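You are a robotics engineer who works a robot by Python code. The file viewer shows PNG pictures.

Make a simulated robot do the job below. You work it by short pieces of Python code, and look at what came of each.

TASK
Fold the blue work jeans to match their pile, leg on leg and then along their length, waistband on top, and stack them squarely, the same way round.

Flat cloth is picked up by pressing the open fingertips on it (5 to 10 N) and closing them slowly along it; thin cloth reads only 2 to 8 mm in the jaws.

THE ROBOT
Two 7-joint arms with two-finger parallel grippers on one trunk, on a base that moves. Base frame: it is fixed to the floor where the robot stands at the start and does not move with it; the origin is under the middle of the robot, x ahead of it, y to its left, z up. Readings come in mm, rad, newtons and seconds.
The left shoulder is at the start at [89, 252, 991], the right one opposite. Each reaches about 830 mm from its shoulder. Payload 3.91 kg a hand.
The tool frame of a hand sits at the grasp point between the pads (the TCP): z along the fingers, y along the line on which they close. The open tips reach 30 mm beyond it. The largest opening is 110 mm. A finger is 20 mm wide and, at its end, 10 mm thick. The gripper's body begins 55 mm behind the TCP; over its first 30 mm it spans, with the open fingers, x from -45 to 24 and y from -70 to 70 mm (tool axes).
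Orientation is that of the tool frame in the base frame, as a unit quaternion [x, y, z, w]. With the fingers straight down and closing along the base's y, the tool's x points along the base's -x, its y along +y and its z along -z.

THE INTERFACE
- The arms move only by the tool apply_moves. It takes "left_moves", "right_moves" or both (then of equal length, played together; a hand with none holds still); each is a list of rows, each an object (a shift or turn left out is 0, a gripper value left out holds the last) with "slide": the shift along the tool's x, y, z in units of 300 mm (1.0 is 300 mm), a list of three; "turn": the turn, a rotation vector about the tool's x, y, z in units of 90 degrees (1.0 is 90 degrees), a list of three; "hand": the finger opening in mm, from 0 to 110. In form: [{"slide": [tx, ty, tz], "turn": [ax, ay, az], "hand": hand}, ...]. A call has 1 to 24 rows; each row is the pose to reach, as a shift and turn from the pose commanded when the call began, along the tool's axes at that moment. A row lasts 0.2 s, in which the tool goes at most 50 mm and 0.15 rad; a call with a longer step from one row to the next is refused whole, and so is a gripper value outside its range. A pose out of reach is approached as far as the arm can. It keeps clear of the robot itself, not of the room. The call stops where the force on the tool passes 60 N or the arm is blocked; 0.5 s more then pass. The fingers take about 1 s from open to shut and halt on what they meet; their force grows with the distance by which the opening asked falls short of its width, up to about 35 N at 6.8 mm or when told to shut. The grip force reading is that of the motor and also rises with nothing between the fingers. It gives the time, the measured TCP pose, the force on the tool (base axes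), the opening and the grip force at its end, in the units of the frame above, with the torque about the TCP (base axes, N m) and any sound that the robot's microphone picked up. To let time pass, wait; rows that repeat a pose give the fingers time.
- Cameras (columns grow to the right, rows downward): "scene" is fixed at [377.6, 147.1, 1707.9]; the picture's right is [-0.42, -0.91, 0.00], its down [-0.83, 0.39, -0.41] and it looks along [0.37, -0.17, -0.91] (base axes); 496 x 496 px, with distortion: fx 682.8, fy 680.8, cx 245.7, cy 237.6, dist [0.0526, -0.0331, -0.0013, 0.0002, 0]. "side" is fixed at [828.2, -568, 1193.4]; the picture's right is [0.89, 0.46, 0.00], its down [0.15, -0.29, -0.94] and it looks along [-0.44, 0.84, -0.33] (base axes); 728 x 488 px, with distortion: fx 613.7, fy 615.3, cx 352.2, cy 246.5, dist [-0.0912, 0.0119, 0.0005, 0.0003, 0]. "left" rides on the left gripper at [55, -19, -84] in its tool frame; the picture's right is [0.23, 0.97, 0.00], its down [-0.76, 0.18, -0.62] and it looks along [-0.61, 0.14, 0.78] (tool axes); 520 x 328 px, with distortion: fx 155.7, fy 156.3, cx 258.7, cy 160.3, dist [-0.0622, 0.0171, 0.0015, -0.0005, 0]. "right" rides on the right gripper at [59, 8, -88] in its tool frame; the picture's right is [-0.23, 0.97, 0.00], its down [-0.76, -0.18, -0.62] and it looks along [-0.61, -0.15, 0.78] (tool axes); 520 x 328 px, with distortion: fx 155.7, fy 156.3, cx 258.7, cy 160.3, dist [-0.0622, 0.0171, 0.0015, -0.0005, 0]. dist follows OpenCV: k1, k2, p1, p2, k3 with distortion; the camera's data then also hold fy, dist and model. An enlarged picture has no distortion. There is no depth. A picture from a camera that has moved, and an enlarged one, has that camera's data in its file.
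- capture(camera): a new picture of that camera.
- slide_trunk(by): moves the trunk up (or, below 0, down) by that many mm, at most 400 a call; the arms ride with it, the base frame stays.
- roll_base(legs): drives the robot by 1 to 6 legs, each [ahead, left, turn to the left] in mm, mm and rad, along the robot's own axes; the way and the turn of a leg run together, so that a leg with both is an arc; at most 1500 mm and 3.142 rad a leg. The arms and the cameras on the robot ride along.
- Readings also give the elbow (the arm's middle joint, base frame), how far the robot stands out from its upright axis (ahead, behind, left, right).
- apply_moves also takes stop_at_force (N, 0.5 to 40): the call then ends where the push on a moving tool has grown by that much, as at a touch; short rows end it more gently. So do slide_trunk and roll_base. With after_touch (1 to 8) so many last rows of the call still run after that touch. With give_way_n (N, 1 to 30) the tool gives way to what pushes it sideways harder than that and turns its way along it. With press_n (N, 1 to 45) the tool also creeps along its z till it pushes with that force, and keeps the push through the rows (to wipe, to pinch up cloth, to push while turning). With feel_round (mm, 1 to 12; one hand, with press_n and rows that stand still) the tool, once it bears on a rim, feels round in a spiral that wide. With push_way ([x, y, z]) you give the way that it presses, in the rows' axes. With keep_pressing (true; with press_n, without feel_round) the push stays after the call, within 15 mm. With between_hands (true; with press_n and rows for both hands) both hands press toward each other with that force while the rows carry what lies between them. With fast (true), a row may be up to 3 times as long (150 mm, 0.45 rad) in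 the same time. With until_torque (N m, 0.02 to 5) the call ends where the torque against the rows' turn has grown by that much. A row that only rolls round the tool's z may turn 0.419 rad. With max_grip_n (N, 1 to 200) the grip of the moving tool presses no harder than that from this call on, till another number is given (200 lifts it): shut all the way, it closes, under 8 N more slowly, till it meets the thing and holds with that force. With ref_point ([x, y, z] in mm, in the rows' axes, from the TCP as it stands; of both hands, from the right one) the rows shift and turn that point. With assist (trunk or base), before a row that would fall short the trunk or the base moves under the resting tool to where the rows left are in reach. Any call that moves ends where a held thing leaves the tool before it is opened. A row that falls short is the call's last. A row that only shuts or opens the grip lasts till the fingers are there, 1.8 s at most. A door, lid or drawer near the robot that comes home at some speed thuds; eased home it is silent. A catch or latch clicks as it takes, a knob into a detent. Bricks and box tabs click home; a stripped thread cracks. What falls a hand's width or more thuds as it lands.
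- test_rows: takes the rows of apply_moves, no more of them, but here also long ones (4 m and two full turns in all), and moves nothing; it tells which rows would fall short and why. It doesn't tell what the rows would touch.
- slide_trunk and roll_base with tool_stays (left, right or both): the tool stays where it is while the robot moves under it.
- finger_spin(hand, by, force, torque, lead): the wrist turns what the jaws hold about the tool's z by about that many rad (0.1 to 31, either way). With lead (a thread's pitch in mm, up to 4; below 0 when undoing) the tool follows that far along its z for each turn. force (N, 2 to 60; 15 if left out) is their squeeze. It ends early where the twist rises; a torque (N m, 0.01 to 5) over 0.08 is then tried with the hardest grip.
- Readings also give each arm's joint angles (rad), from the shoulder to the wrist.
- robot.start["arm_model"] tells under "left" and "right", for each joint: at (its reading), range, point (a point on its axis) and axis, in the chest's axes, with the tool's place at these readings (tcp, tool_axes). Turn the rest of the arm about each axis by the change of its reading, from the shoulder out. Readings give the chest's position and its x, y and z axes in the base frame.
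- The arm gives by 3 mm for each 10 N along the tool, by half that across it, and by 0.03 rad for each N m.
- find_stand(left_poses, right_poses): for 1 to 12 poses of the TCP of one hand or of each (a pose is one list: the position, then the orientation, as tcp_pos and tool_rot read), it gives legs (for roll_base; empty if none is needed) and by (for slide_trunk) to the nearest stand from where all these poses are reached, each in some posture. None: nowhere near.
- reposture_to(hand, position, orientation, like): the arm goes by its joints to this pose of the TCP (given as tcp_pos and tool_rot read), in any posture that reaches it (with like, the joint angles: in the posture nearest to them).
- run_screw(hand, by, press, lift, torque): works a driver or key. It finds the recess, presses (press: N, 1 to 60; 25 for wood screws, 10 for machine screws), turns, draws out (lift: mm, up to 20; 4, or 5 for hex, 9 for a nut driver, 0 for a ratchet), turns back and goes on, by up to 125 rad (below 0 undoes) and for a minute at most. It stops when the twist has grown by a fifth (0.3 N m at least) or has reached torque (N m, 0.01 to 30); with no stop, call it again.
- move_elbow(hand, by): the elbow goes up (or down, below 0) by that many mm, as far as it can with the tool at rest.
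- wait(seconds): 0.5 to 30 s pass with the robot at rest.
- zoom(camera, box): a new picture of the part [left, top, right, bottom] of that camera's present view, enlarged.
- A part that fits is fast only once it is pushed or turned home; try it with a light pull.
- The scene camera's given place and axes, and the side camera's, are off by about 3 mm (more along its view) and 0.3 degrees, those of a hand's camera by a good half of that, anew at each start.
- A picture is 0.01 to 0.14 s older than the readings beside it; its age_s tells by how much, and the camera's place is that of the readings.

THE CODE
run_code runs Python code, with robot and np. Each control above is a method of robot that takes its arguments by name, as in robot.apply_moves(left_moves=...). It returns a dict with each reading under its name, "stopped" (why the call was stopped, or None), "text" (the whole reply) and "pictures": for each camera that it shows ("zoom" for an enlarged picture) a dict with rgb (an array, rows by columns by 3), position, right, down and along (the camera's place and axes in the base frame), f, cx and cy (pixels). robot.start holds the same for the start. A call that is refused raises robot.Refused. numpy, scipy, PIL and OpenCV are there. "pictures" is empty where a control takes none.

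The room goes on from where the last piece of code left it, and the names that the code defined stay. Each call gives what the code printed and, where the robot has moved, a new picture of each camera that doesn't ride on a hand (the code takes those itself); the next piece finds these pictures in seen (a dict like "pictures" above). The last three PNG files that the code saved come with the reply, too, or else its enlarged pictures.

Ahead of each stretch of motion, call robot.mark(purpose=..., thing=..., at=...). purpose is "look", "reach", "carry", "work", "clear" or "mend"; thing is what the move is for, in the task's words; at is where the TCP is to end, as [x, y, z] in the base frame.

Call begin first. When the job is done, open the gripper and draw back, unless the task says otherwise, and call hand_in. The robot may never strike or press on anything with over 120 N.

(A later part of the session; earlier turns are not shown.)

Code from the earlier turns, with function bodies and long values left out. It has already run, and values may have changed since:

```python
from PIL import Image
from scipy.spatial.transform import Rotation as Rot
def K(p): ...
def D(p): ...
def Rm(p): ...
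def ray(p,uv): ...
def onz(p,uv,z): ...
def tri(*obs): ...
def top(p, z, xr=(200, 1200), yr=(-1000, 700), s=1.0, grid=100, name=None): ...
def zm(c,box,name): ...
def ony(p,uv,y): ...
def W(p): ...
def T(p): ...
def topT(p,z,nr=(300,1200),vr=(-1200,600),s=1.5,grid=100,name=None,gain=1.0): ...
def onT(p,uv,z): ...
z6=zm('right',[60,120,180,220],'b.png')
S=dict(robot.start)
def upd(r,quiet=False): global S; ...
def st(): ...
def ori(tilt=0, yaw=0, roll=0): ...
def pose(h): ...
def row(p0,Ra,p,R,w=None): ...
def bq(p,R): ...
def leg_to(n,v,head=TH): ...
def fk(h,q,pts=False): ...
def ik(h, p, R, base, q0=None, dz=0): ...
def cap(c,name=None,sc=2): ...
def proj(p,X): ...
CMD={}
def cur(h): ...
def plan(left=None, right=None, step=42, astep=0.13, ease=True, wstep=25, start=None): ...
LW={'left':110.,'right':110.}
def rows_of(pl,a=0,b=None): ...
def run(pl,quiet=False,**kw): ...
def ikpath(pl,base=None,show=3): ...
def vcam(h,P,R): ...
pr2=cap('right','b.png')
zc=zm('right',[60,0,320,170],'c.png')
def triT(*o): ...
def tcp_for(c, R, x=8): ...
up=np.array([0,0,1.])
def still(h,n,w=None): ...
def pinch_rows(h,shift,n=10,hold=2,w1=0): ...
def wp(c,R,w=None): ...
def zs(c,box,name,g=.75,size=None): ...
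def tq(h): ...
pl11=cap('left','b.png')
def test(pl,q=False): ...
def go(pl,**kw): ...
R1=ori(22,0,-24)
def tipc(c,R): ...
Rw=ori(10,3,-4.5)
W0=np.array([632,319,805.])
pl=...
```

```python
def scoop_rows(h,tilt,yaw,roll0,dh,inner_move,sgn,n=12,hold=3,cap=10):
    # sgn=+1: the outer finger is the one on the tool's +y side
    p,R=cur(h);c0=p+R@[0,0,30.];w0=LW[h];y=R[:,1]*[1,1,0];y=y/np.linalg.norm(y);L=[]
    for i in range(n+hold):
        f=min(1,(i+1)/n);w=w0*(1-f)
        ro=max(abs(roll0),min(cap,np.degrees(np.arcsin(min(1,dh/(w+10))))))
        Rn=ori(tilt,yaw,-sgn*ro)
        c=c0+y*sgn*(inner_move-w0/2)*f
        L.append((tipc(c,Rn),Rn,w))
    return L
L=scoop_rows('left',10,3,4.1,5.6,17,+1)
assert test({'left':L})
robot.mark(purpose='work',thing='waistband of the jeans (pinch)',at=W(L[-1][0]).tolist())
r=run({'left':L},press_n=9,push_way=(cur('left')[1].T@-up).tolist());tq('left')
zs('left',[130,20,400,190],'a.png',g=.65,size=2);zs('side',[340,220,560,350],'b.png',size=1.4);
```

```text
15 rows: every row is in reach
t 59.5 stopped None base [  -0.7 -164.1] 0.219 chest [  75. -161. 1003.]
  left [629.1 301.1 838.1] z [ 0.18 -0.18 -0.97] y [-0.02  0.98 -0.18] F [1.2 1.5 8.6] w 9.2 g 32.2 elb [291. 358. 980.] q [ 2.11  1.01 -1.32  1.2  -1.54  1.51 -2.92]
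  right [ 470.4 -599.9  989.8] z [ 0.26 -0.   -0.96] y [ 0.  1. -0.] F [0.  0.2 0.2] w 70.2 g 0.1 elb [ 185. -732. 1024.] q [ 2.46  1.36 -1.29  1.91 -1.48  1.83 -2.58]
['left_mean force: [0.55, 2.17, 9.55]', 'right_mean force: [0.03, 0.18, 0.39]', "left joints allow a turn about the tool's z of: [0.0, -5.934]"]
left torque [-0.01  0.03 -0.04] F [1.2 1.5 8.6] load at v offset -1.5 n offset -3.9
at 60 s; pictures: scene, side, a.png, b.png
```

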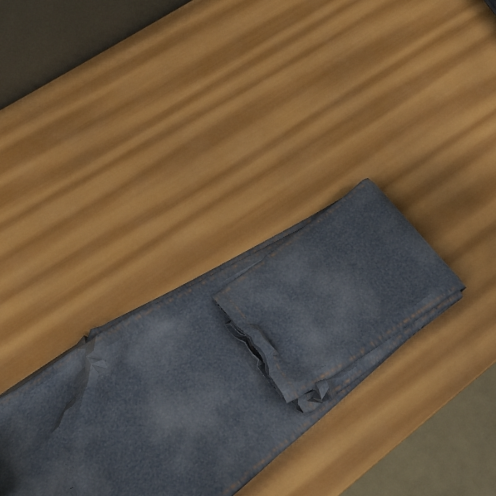

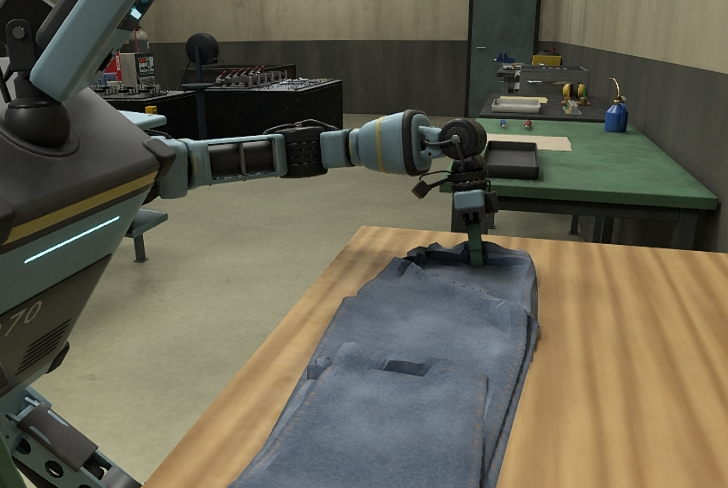

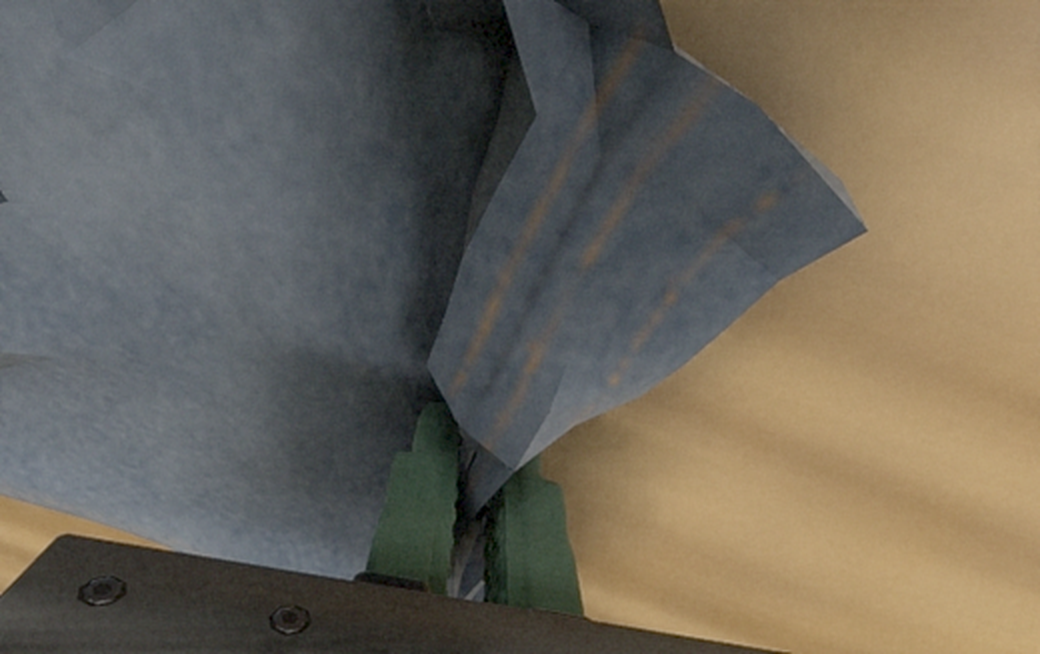

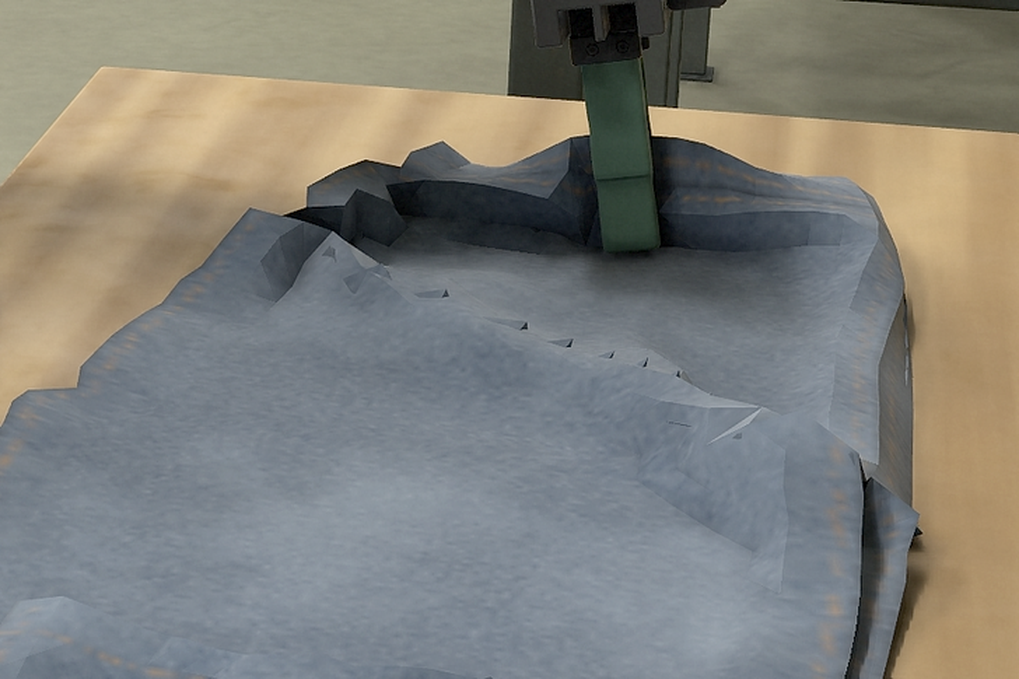

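```python
def wt(c,R,w=None): return (tipc(c,R),R,w)
robot.mark(purpose='work',thing='waist of the jeans (fold over on top)',at=W(tipc([630,-345,835],ori(12,0,25))).tolist())
go(plan(left=[wt([634,280,875],ori(11,3,-10)),wt([633,225,955],ori(13,2,-4)),wt([632,150,1000],ori(15,1,4))],step=30))
pl15=cap('left','a.png');zs('side',[280,100,620,420],'b.png',size=1.4);
```

```text
t 62.0 stopped None base [  -0.7 -164. ] 0.219 chest [  76. -161. 1003.]
  left [ 623.5  146.4 1022.8] z [ 0.25  0.07 -0.96] y [-0.03  1.    0.07] F [-0.1  0.3 -1.6] w 8.6 g 29.4 elb [ 344.  291. 1077.] q [ 2.51  0.72 -1.39  1.38 -1.64  1.83 -2.49]
  right [ 471.1 -599.4  989.5] z [ 0.26 -0.   -0.96] y [ 0.  1. -0.] F [0.3 0.3 0.3] w 70.2 g 0.1 elb [ 185. -732. 1024.] q [ 2.46  1.37 -1.29  1.91 -1.48  1.83 -2.58]
["left joints allow a turn about the tool's z of: [0.524, -5.411]"]
at 62 s; pictures: scene, side, a.png, b.png
```

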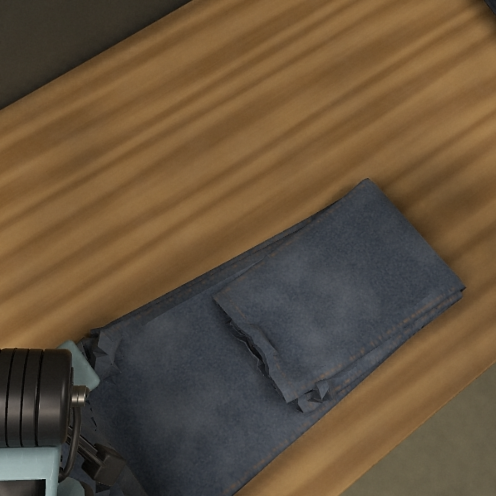

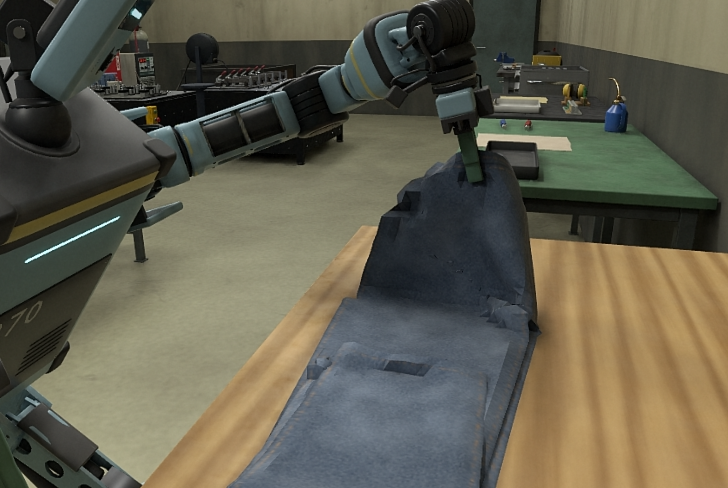

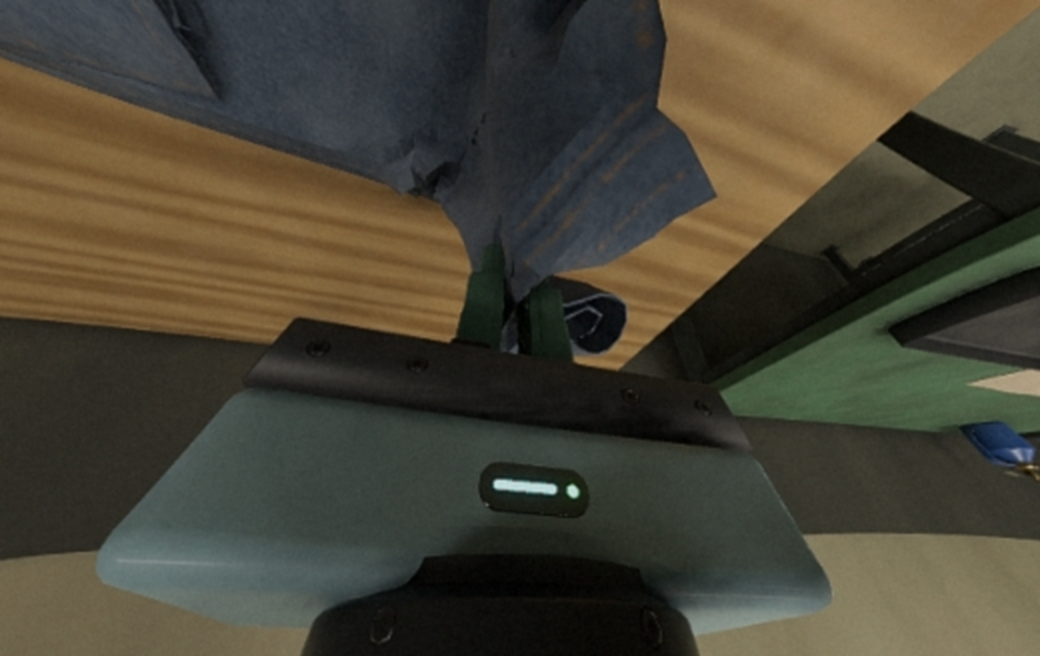

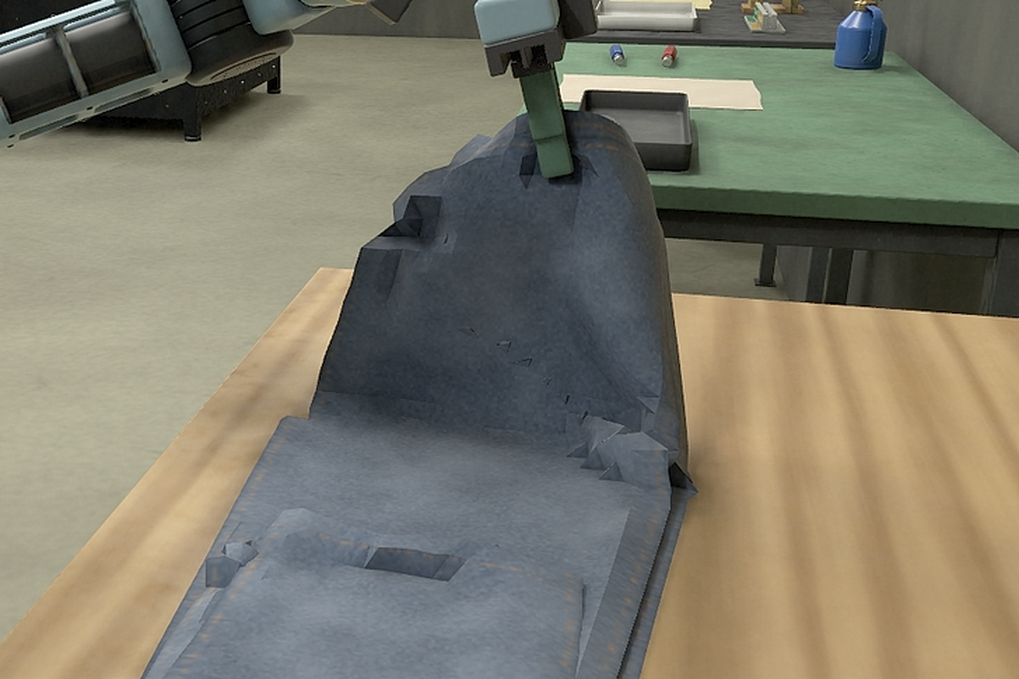

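```python
upd(robot.roll_base(legs=[leg_to(0,-535)]));CMD.clear()
pl16=cap('left','a.png');pr16=cap('right','b.png')
topT(cap('scene'),815,nr=(380,800),vr=(-700,300),s=1,grid=50,gain=1.5,name='c.png');
```

```text
t 66.0 stopped None base [   1.5 -539.1] 0.216 chest [  77. -542. 1003.]
  left [ 626.6 -236.9 1023.3] z [ 0.26  0.07 -0.96] y [-0.03  1.    0.07] F [ 0.4  0.  -1.2] w 8.6 g 29.7 elb [ 348.  -90. 1077.] q [ 2.51  0.72 -1.39  1.38 -1.64  1.83 -2.49]
  right [ 470.5 -982.5  989.1] z [ 0.26 -0.   -0.97] y [0. 1. 0.] F [ 0.1 -0.   0.5] w 70.2 g 0.0 elb [  184. -1113.  1024.] q [ 2.46  1.37 -1.29  1.91 -1.48  1.83 -2.58]
at 67 s; pictures: scene, side, a.png, b.png, c.png
```

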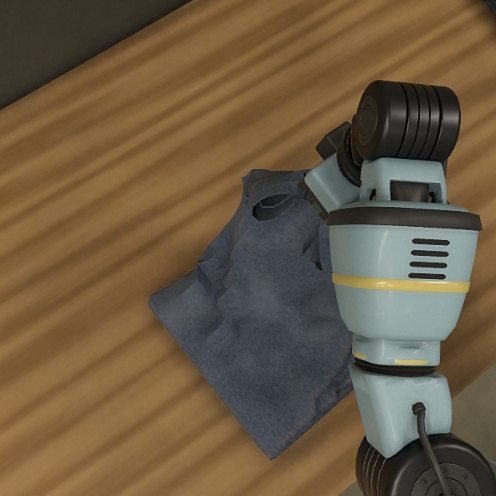

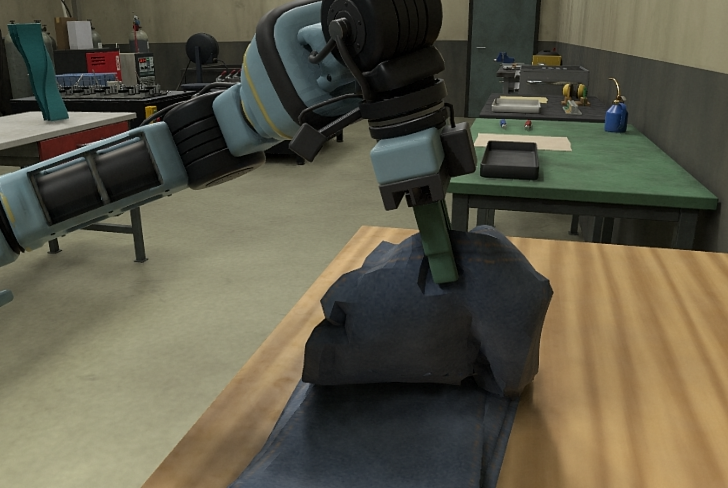

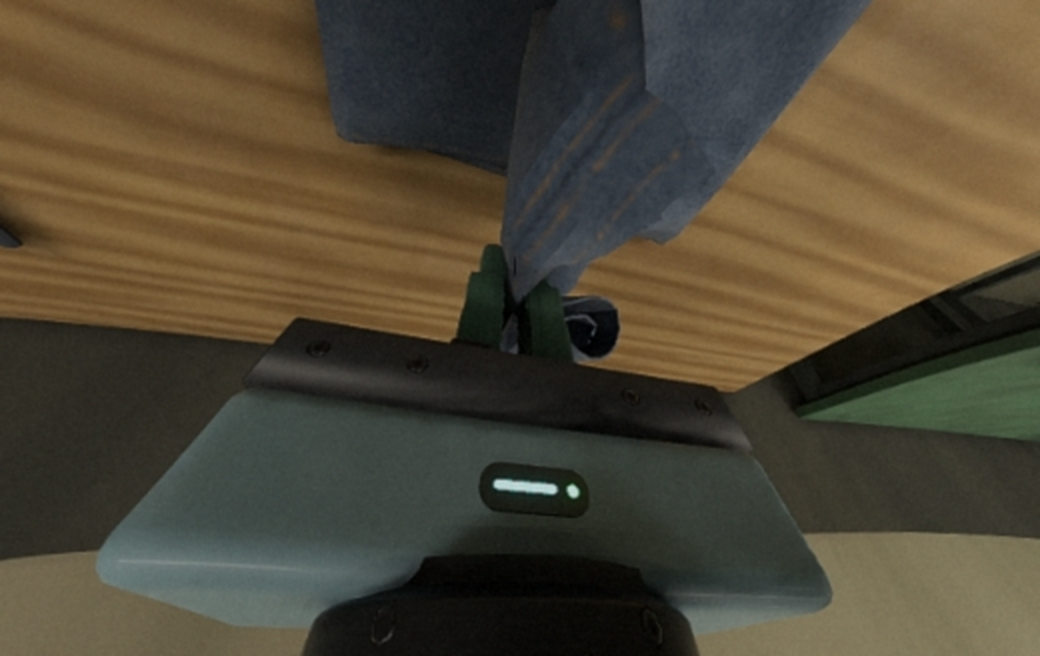

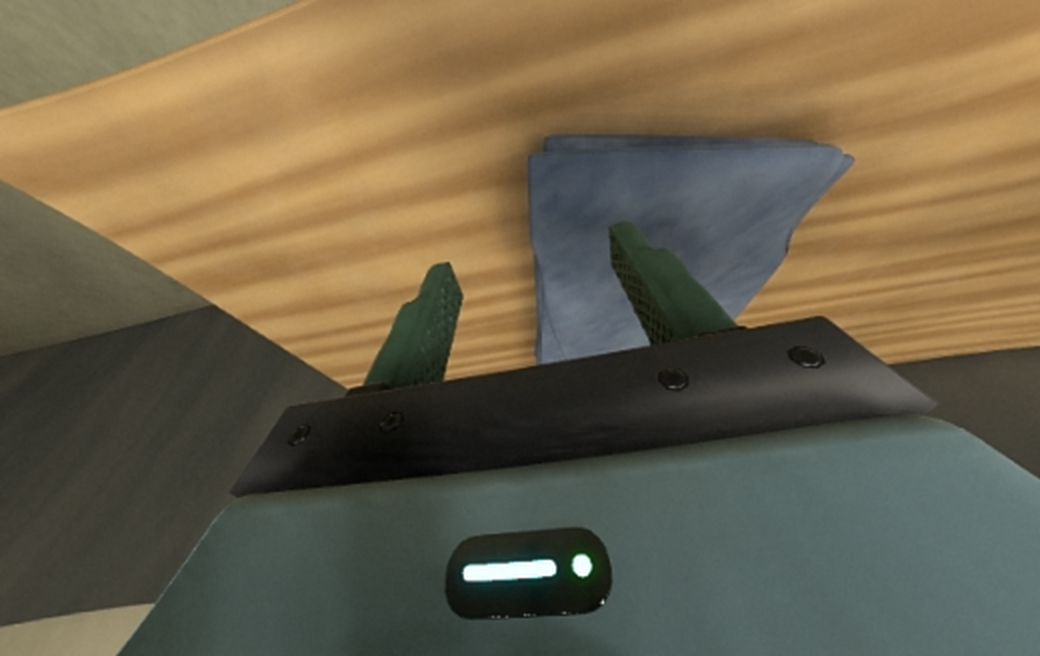

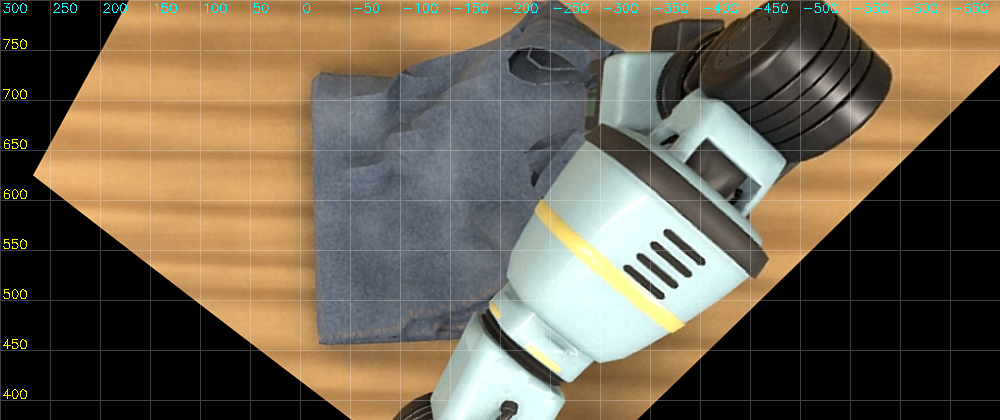

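```python
go(plan(left=[wt([634,-290,940],ori(16,0,15)),wt([634,-328,872],ori(17,-2,26))],step=26))
pl17=cap('left','a.png');zs('side',[200,200,620,488],'b.png',size=1.4)
topT(cap('scene'),815,nr=(380,800),vr=(-700,300),s=1,grid=50,gain=1.5,name='c.png');
```

```text
t 68.9 stopped None base [   1.5 -538.7] 0.216 chest [  77. -540. 1002.]
  left [ 625.5 -339.7  897.3] z [ 0.28  0.43 -0.86] y [-0.09  0.9   0.42] F [ 0.3  1.1 -0.8] w 8.2 g 28.8 elb [ 398. -167. 1055.] q [ 2.42  0.46 -1.68  1.54 -1.86  1.81 -2.1 ]
  right [ 470.3 -981.1  989.7] z [ 0.26 -0.   -0.96] y [ 0.01  1.   -0.  ] F [0.1 0.4 0.4] w 70.2 g 0.1 elb [  185. -1112.  1023.] q [ 2.46  1.36 -1.28  1.91 -1.48  1.83 -2.58]
["left joints allow a turn about the tool's z of: [0.873, -5.061]"]
at 69 s; pictures: scene, side, a.png, b.png, c.png
```

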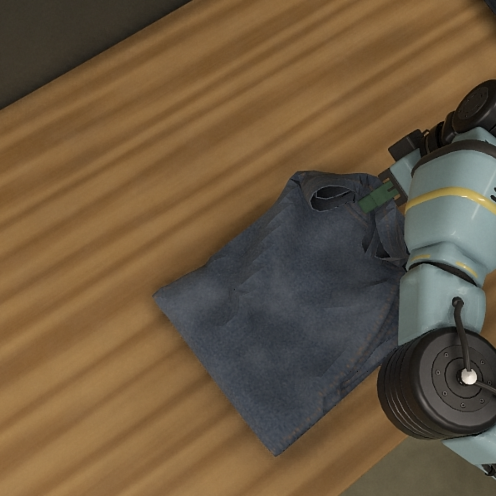

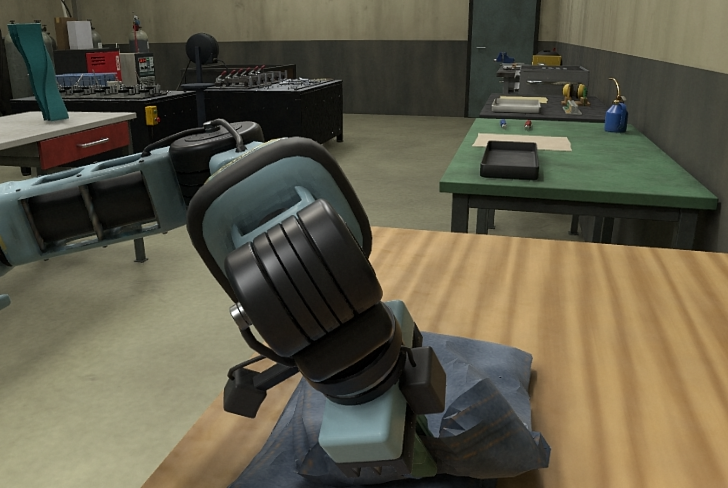

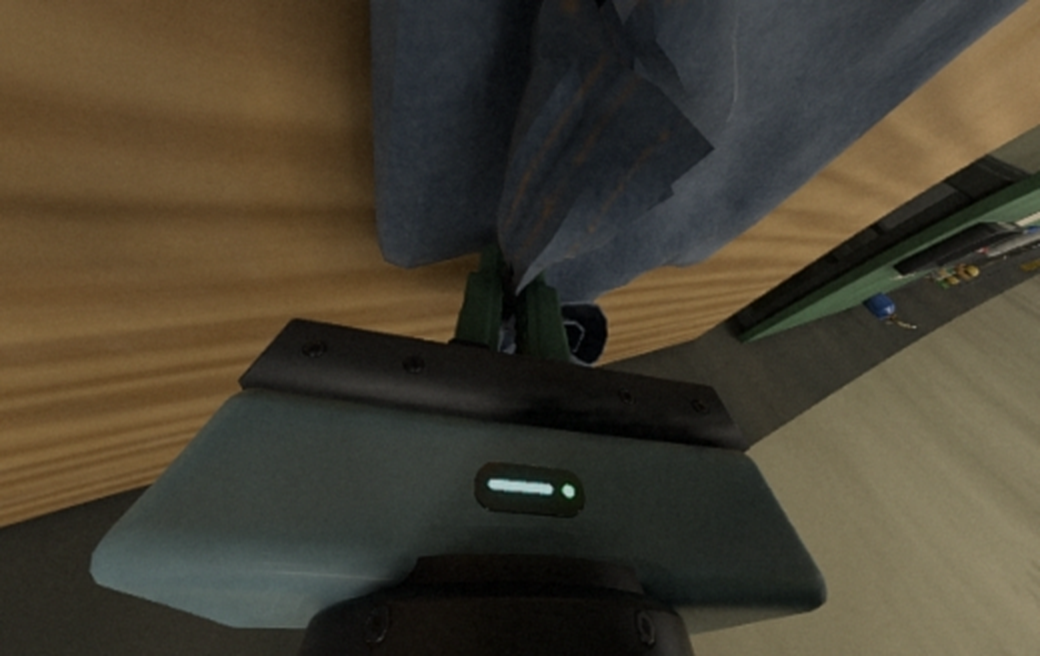

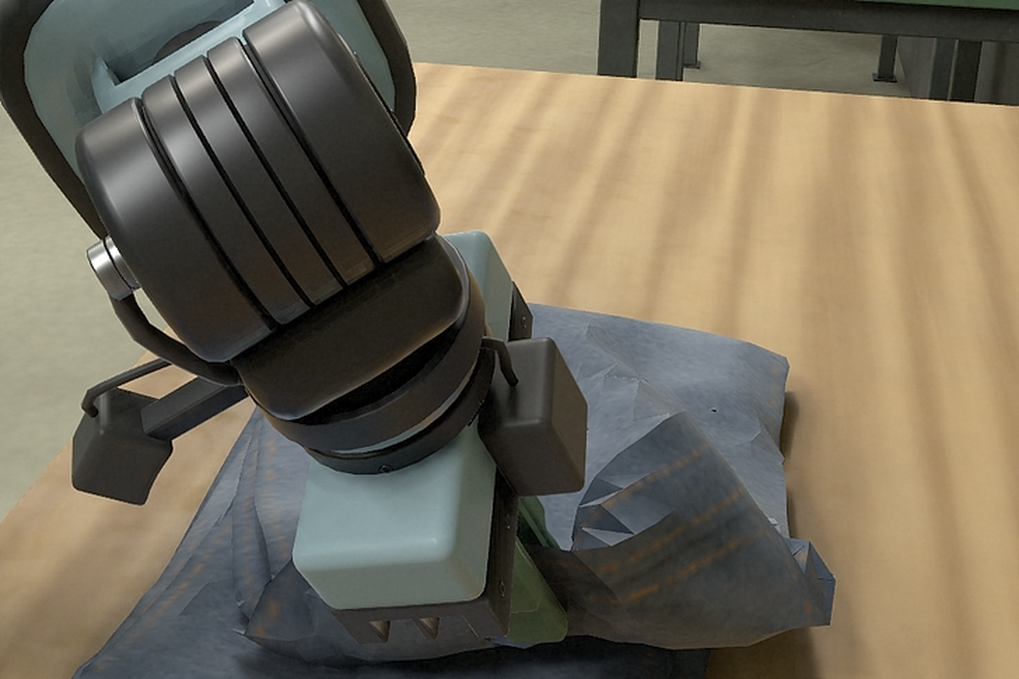

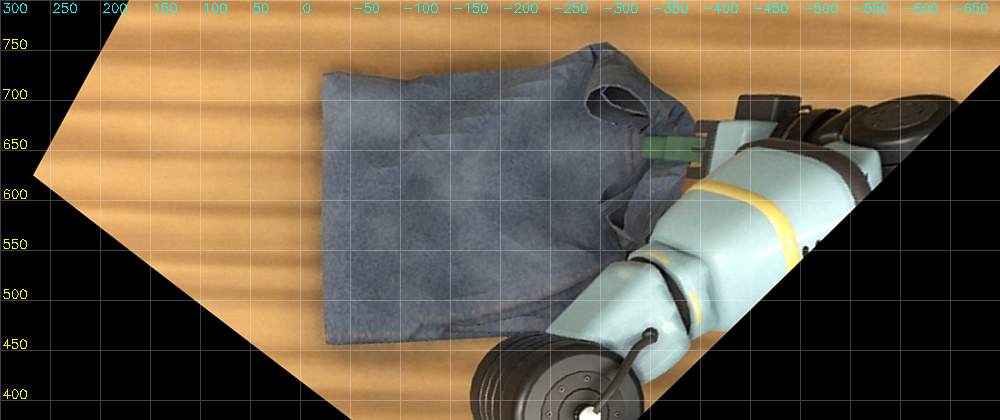

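```python
R2=ori(17,-2,30)
go(plan(left=[wt([634,-351,840],R2)],step=15))
robot.mark(purpose='clear',thing='waistband of the jeans',at=W([600,-410,950]).tolist())
go(plan(left=[wt([634,-354,839],R2,20),wt([634,-412,838],ori(16,-1,22),28),wt([620,-430,880],ori(14,0,12),55),wt([595,-405,930],ori(12,0,6),90)],step=28))
pl18=cap('left','a.png');zs('side',[200,200,620,488],'b.png',size=1.4)
topT(cap('scene'),822,nr=(380,800),vr=(-700,300),s=1,grid=50,gain=1.5,name='c.png');
```

```text
t 70.4 stopped None base [   1.5 -538.7] 0.216 chest [  77. -540. 1004.]
  left [ 625.4 -363.9  864.7] z [ 0.27  0.49 -0.83] y [-0.11  0.87  0.48] F [-0.   1.8 -0.1] w 8.2 g 27.6 elb [ 409. -199. 1054.] q [ 2.41  0.36 -1.79  1.49 -1.85  1.78 -2.02]
  right [ 470.4 -981.2  989.6] z [ 0.26 -0.   -0.97] y [ 0.01  1.   -0.  ] F [-0.1  0.2  0.4] w 70.2 g 0.1 elb [  184. -1112.  1025.] q [ 2.46  1.37 -1.29  1.91 -1.48  1.83 -2.58]
["left joints allow a turn about the tool's z of: [0.873, -5.061]"]
t 72.5 stopped None base [   1.5 -538.8] 0.216 chest [  77. -540. 1004.]
  left [ 588.8 -406.9  959.3] z [ 0.21  0.1  -0.97] y [-0.02  0.99  0.1 ] F [ 0.1 -0.3 -0.2] w 89.6 g 0.1 elb [ 393. -169. 1077.] q [ 2.47  0.45 -1.49  1.55 -1.57  1.76 -2.05]
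  right [ 470.2 -981.5  989.5] z [ 0.26 -0.   -0.96] y [ 0.01  1.   -0.  ] F [-0.2  0.2  0.4] w 70.2 g 0.1 elb [  184. -1113.  1025.] q [ 2.46  1.37 -1.29  1.91 -1.48  1.83 -2.58]
["left joints allow a turn about the tool's z of: [0.873, -5.061]"]
at 72 s; pictures: scene, side, a.png, b.png, c.png
```

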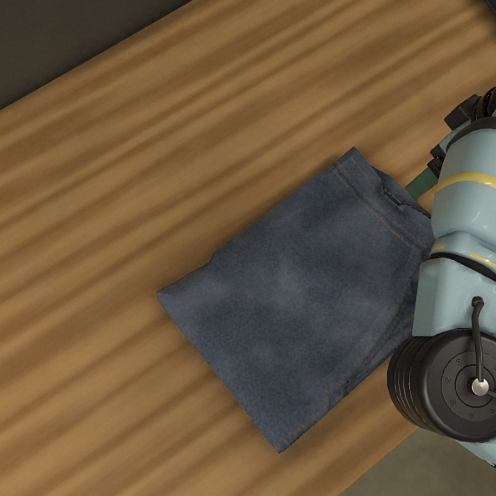

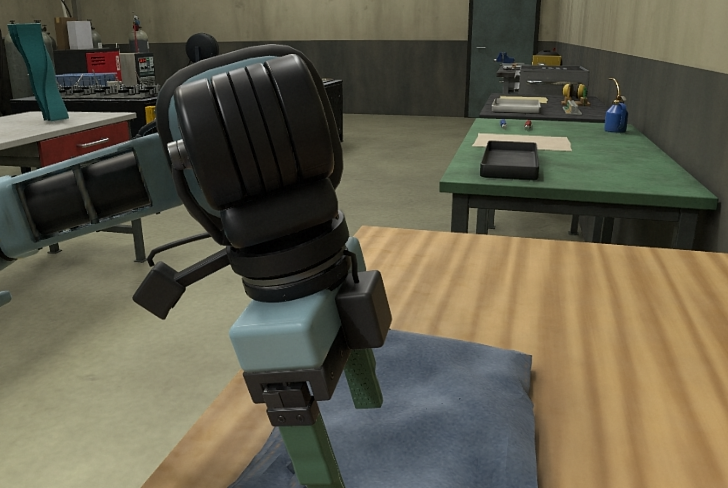

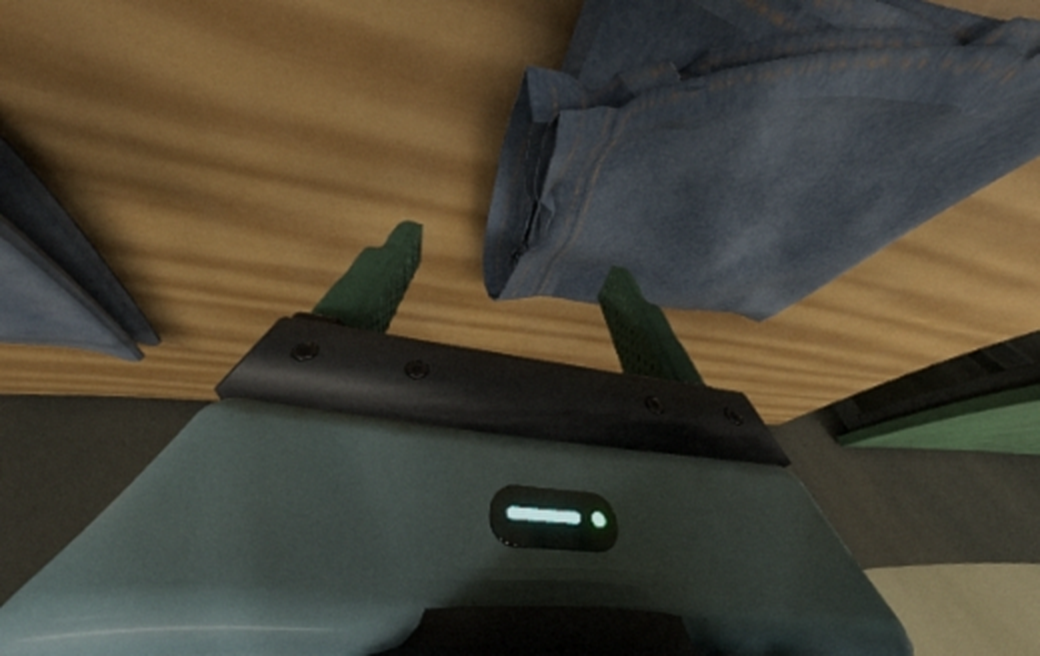

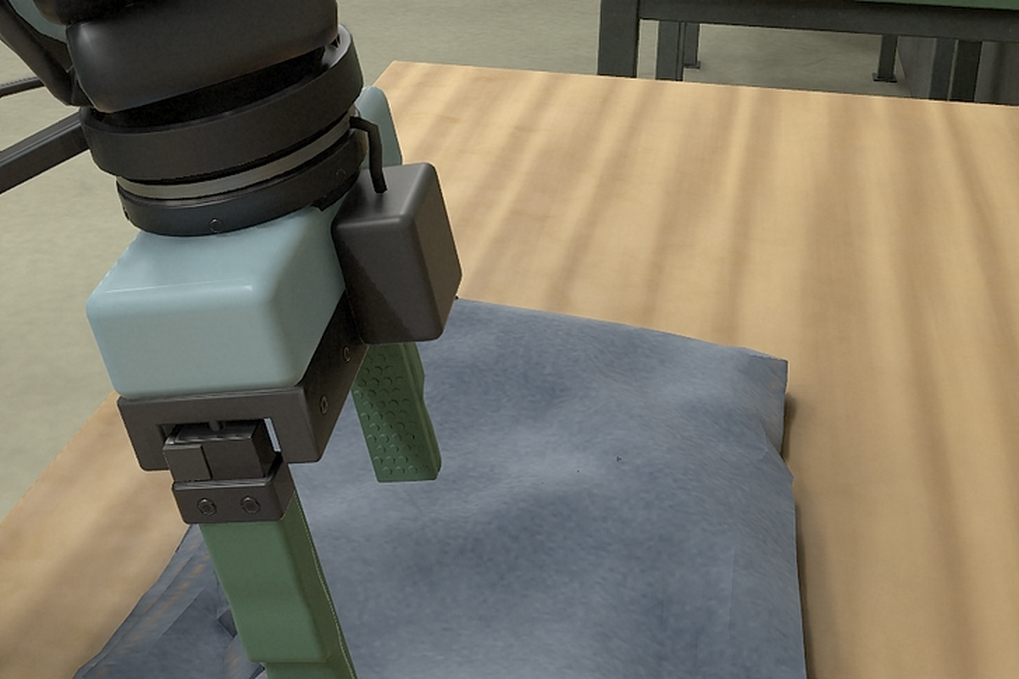

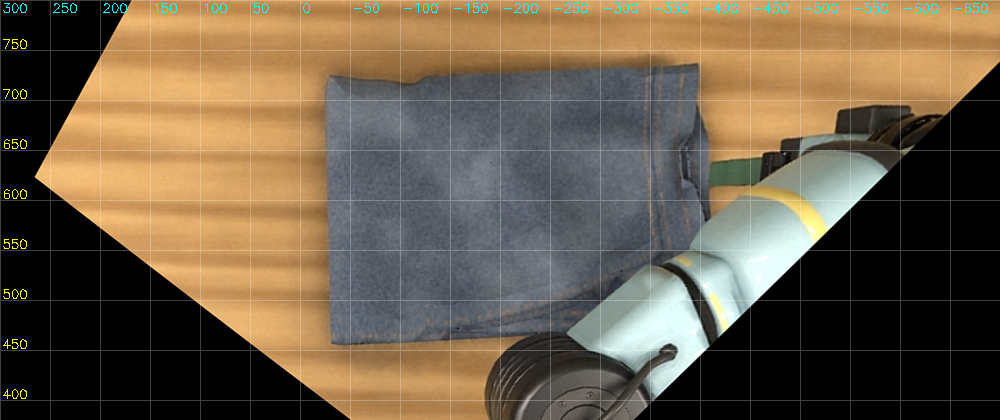

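```python
zw=zs('left',[200,0,400,165],'a.png',g=.65,size=2)
pr18=cap('right');zp=zs('right',[250,50,450,190],'b.png',size=2)
a=topT(zp,838,nr=(420,960),vr=(-1120,-660),s=.75,grid=50,gain=1.3);b=topT(zc,838,nr=(420,960),vr=(-1120,-660),s=.75,grid=50,gain=1.3)
Image.fromarray(np.hstack([a,b])).save('c.png')
```

```text
at 72 s; pictures: a.png, b.png, c.png
```

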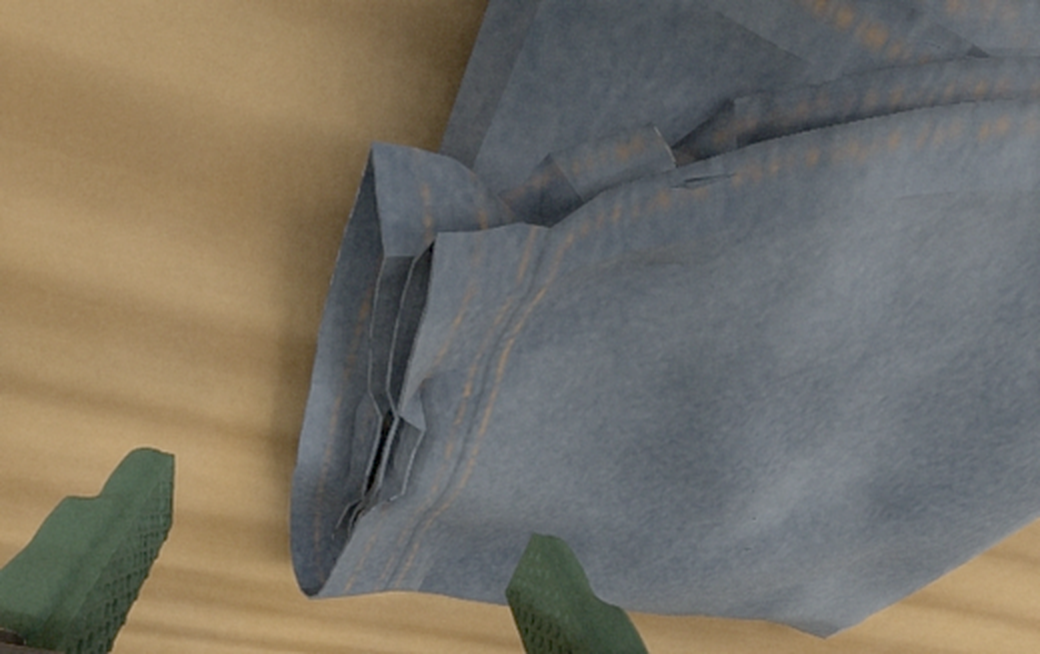

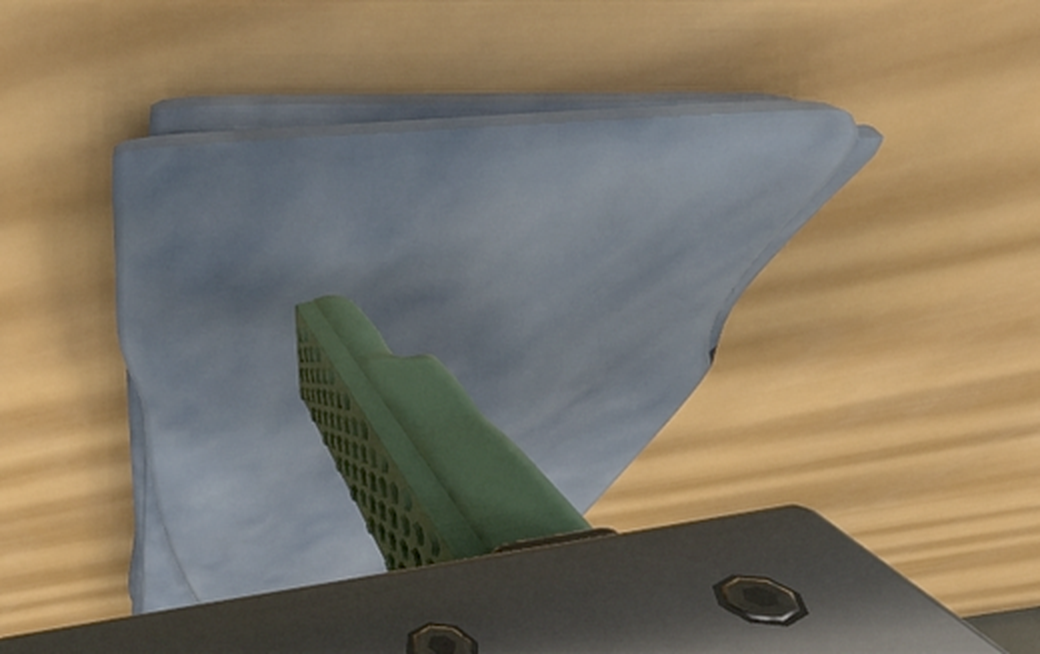

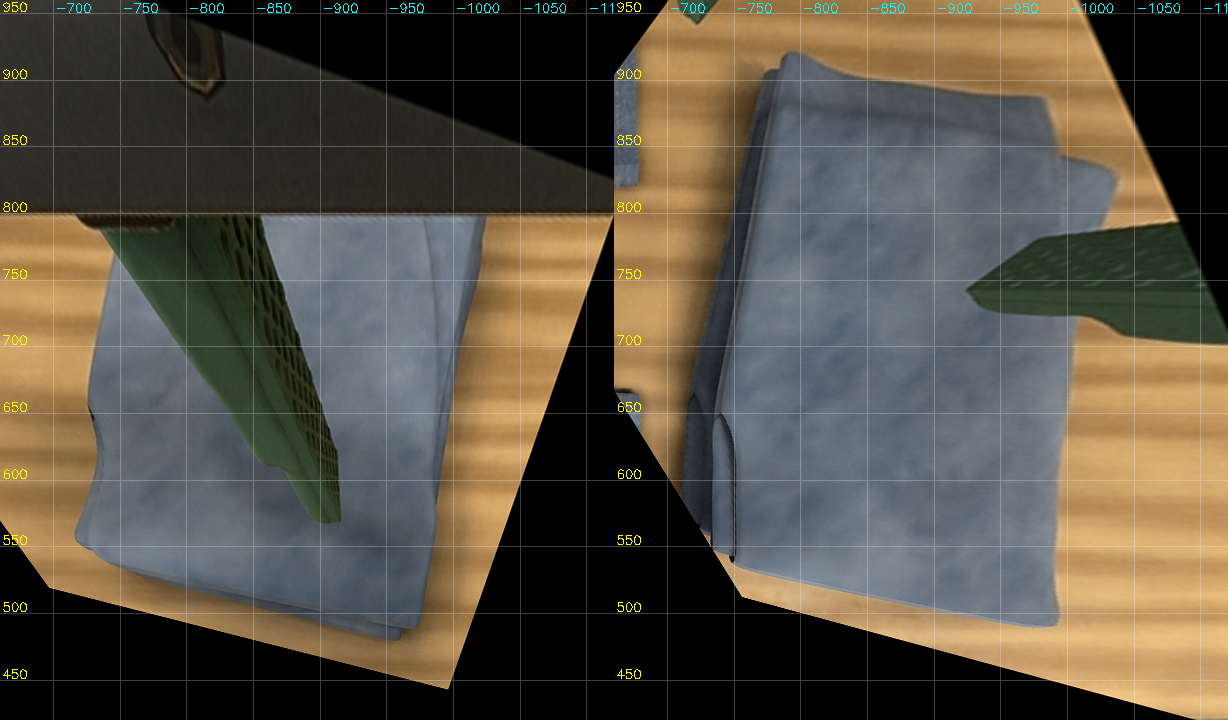

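```python
print('floor seen to',[onT(pr2,uv,0)[:2].tolist() for uv in [(5,227),(60,226),(130,226),(5,150),(10,90)]],[onT(pr16,uv,0)[:2].tolist() for uv in [(3,176),(100,153),(3,95)]])
print('bin',[onT(z6,uv,300)[:2].tolist() for uv in [(200,215),(250,183),(305,187)]])
ax=np.array([np.cos(np.radians(-10.5)),np.sin(np.radians(-10.5)),0]);bx=np.array([-ax[1],ax[0],0])
ROT=Rot.from_euler('z',77.4,degrees=True).as_matrix()
def to_pile(p): return ROT@(np.array([p[0],p[1],0.])-[596.5,-214.5,0])+[701,-877.5,0]
F0=to_pile([589,-28]);G1=to_pile([600,-318]);print(F0,G1)
def chain(ws,base,q0):
    q=np.array(q0)
    for p,R,*_ in ws:
        q,e=ik('left',p,R,base,q);print('  ',np.round(p),round(e,1),q.round(2))
    return q
lift=[wt([600,-318,815],ori(4,2,22)),wt([598,-290,930],ori(6,8,10)),wt([570,-270,1060],ori(10,35,-15)),wt([500,-270,1170],ori(5,78,-45))]
q=chain(lift,(1.5,-539),S['left_joint angles'])
for bn,bv in[(100,-1100),(130,-1080)]:
    print(bn,bv)
    lay=[wt(F0+ax*s+up*z,ori(3,79.6,ro)) for s,z,ro in[(-20,1170,-45),(10,1110,-38),(110,1030,-22),(210,950,-8),(290,872,2)]]
    chain(lay,(bn,bv),q)
```

```text
floor seen to [[-2299.1, -7174.6], [-1509.4, -7227.2], [66.3, -7007.5], [-756.7, -2967.5], [-374.7, -2005.8]] [[1155.7, -4059.0], [1155.2, -2744.1], [533.9, -2700.0]]
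bin [[516.6, -1722.9], [498.6, -1504.9], [563.2, -1401.0]]
[ 517.35544959 -844.13566119    0.        ] [ 802.77088621 -896.66211682    0.        ]
   [ 598. -329.  843.] 0.0 [ 2.34  0.48 -1.7   1.5  -1.7   1.81 -2.12]
   [ 596. -296.  959.] 0.0 [ 2.49  0.62 -1.54  1.47 -1.54  1.88 -2.16]
   [ 561. -267. 1089.] 0.0 [ 2.65  0.81 -1.36  1.54 -1.38  1.82 -1.75]
   [ 479. -267. 1191.] 0.0 [ 2.85  0.96 -1.22  1.9  -1.52  1.75 -0.84]
100 -1100
   [ 477. -838. 1191.] 0.0 [ 2.95  1.02 -1.09  2.11 -1.31  1.88 -0.59]
   [ 509. -844. 1134.] 0.0 [ 2.83  1.03 -1.17  2.16 -1.34  1.83 -0.58]
   [ 614. -864. 1058.] 0.0 [ 2.63  0.85 -1.35  1.87 -1.45  1.79 -0.71]
   [ 719. -883.  980.] 0.0 [ 2.48  0.58 -1.47  1.38 -1.51  1.78 -0.95]
   [ 803. -899.  902.] 0.0 [ 2.36  0.19 -1.55  0.61 -1.56  1.77 -1.34]
130 -1080
   [ 477. -838. 1191.] 0.0 [ 2.95  0.96 -1.    2.16 -1.24  1.94 -0.46]
   [ 509. -844. 1134.] 0.0 [ 2.82  0.98 -1.08  2.22 -1.28  1.88 -0.45]
   [ 614. -864. 1058.] 0.0 [ 2.61  0.83 -1.27  1.97 -1.42  1.83 -0.59]
   [ 719. -883.  980.] 0.0 [ 2.46  0.6  -1.42  1.51 -1.51  1.81 -0.83]
   [ 803. -899.  902.] 0.0 [ 2.35  0.3  -1.51  0.91 -1.56  1.79 -1.14]
at 72 s; pictures: none, as the robot has not moved
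```

```python
for uv,z in [((373,143),822),((320,330),812),((300,430),812),((292,520),812),((437,237),835),((412,385),835),((445,148),810),((488,2),810)]: print(uv,onT(zw,np.array(uv)/2,z))
sc=cap('scene');print(triT((zw,(312/2,597/2)),(sc,(355,147))))
Rc=ori(4,2.2,7.5);G0=np.array([600,-360,809.])
pl=plan(left=[wt(G0+[0,-8,60],ori(7,2,7),108),wt(G0+up*14,Rc,110)],step=30);test(pl)
```

```text
(373, 143) [ 536.6 -405.2  822. ]
(320, 330) [ 598.  -408.8  812. ]
(300, 430) [ 642.5 -408.8  812. ]
(292, 520) [ 694.6 -403.9  812. ]
(437, 237) [ 551.8 -380.9  835. ]
(412, 385) [ 600.1 -373.   835. ]
(445, 148) [ 534.6 -380.9  810. ]
(488, 2) [ 502.  -380.7  810. ]
(array([ 726.7, -389.1,  836.8]), [2.3, 2.3])
5 rows: every row is in reach
at 72 s; pictures: scene, side
```

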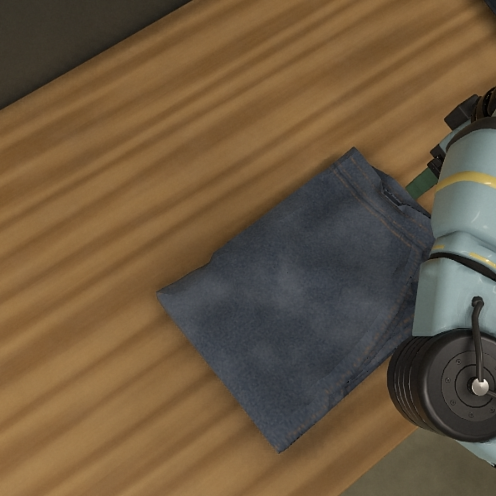

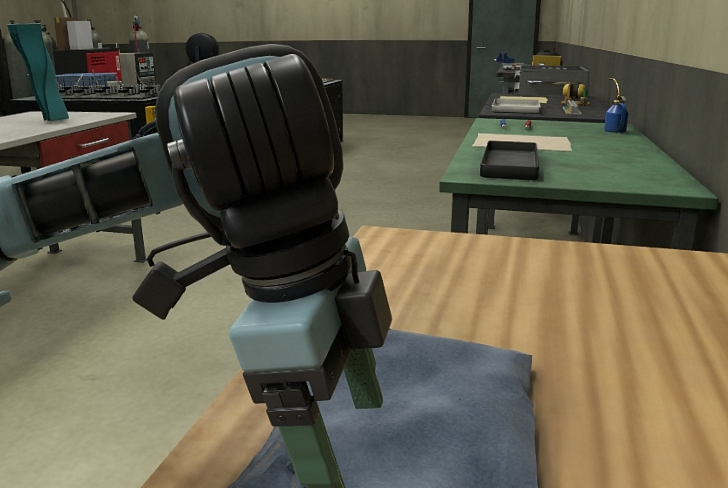

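```python
robot.mark(purpose='reach',thing='folded jeans',at=W(tipc(G0,Rc)).tolist())
go(pl,quiet=True)
r=run({'left':[wt(G0+up*5,Rc,110)]*6},press_n=11,push_way=(cur('left')[1].T@-up).tolist());tq('left')
p,R=pose('left');print('tips',[(p+R@[0,y,30]).round(1) for y in(-65,-55,55,65)])
zs('left',[130,0,400,190],'a.png',g=.65,size=2);
```

```text
t 75.2 stopped None base [   1.5 -538.7] 0.216 chest [  76. -540. 1004.]
  left [ 598.  -363.2  839.5] z [ 0.07  0.13 -0.99] y [-0.05  0.99  0.13] F [ 0.7  0.1 11.7] w 108.4 g 0.0 elb [ 394. -147. 1017.] q [ 2.29  0.53 -1.59  1.53 -1.63  1.67 -2.11]
  right [ 469.6 -981.2  989.9] z [ 0.26 -0.   -0.96] y [ 0.01  1.   -0.  ] F [ 0.2 -0.1  0.1] w 70.2 g 0.0 elb [  184. -1112.  1024.] q [ 2.46  1.37 -1.29  1.91 -1.48  1.83 -2.58]
['left_mean force: [0.98, -0.08, 9.37]', 'right_mean force: [0.1, 0.16, 0.32]', "left joints allow a turn about the tool's z of: [0.873, -5.061]"]
left torque [0.   0.02 0.03] F [ 0.7  0.1 11.7] load at v offset 0.4 n offset -1.7
tips [array([ 603. , -423.7,  801.4]), array([ 602.6, -413.7,  802.7]), array([ 597.4, -304.8,  816.9]), array([ 597. , -294.9,  818.2])]
at 75 s; pictures: scene, side, a.png
```

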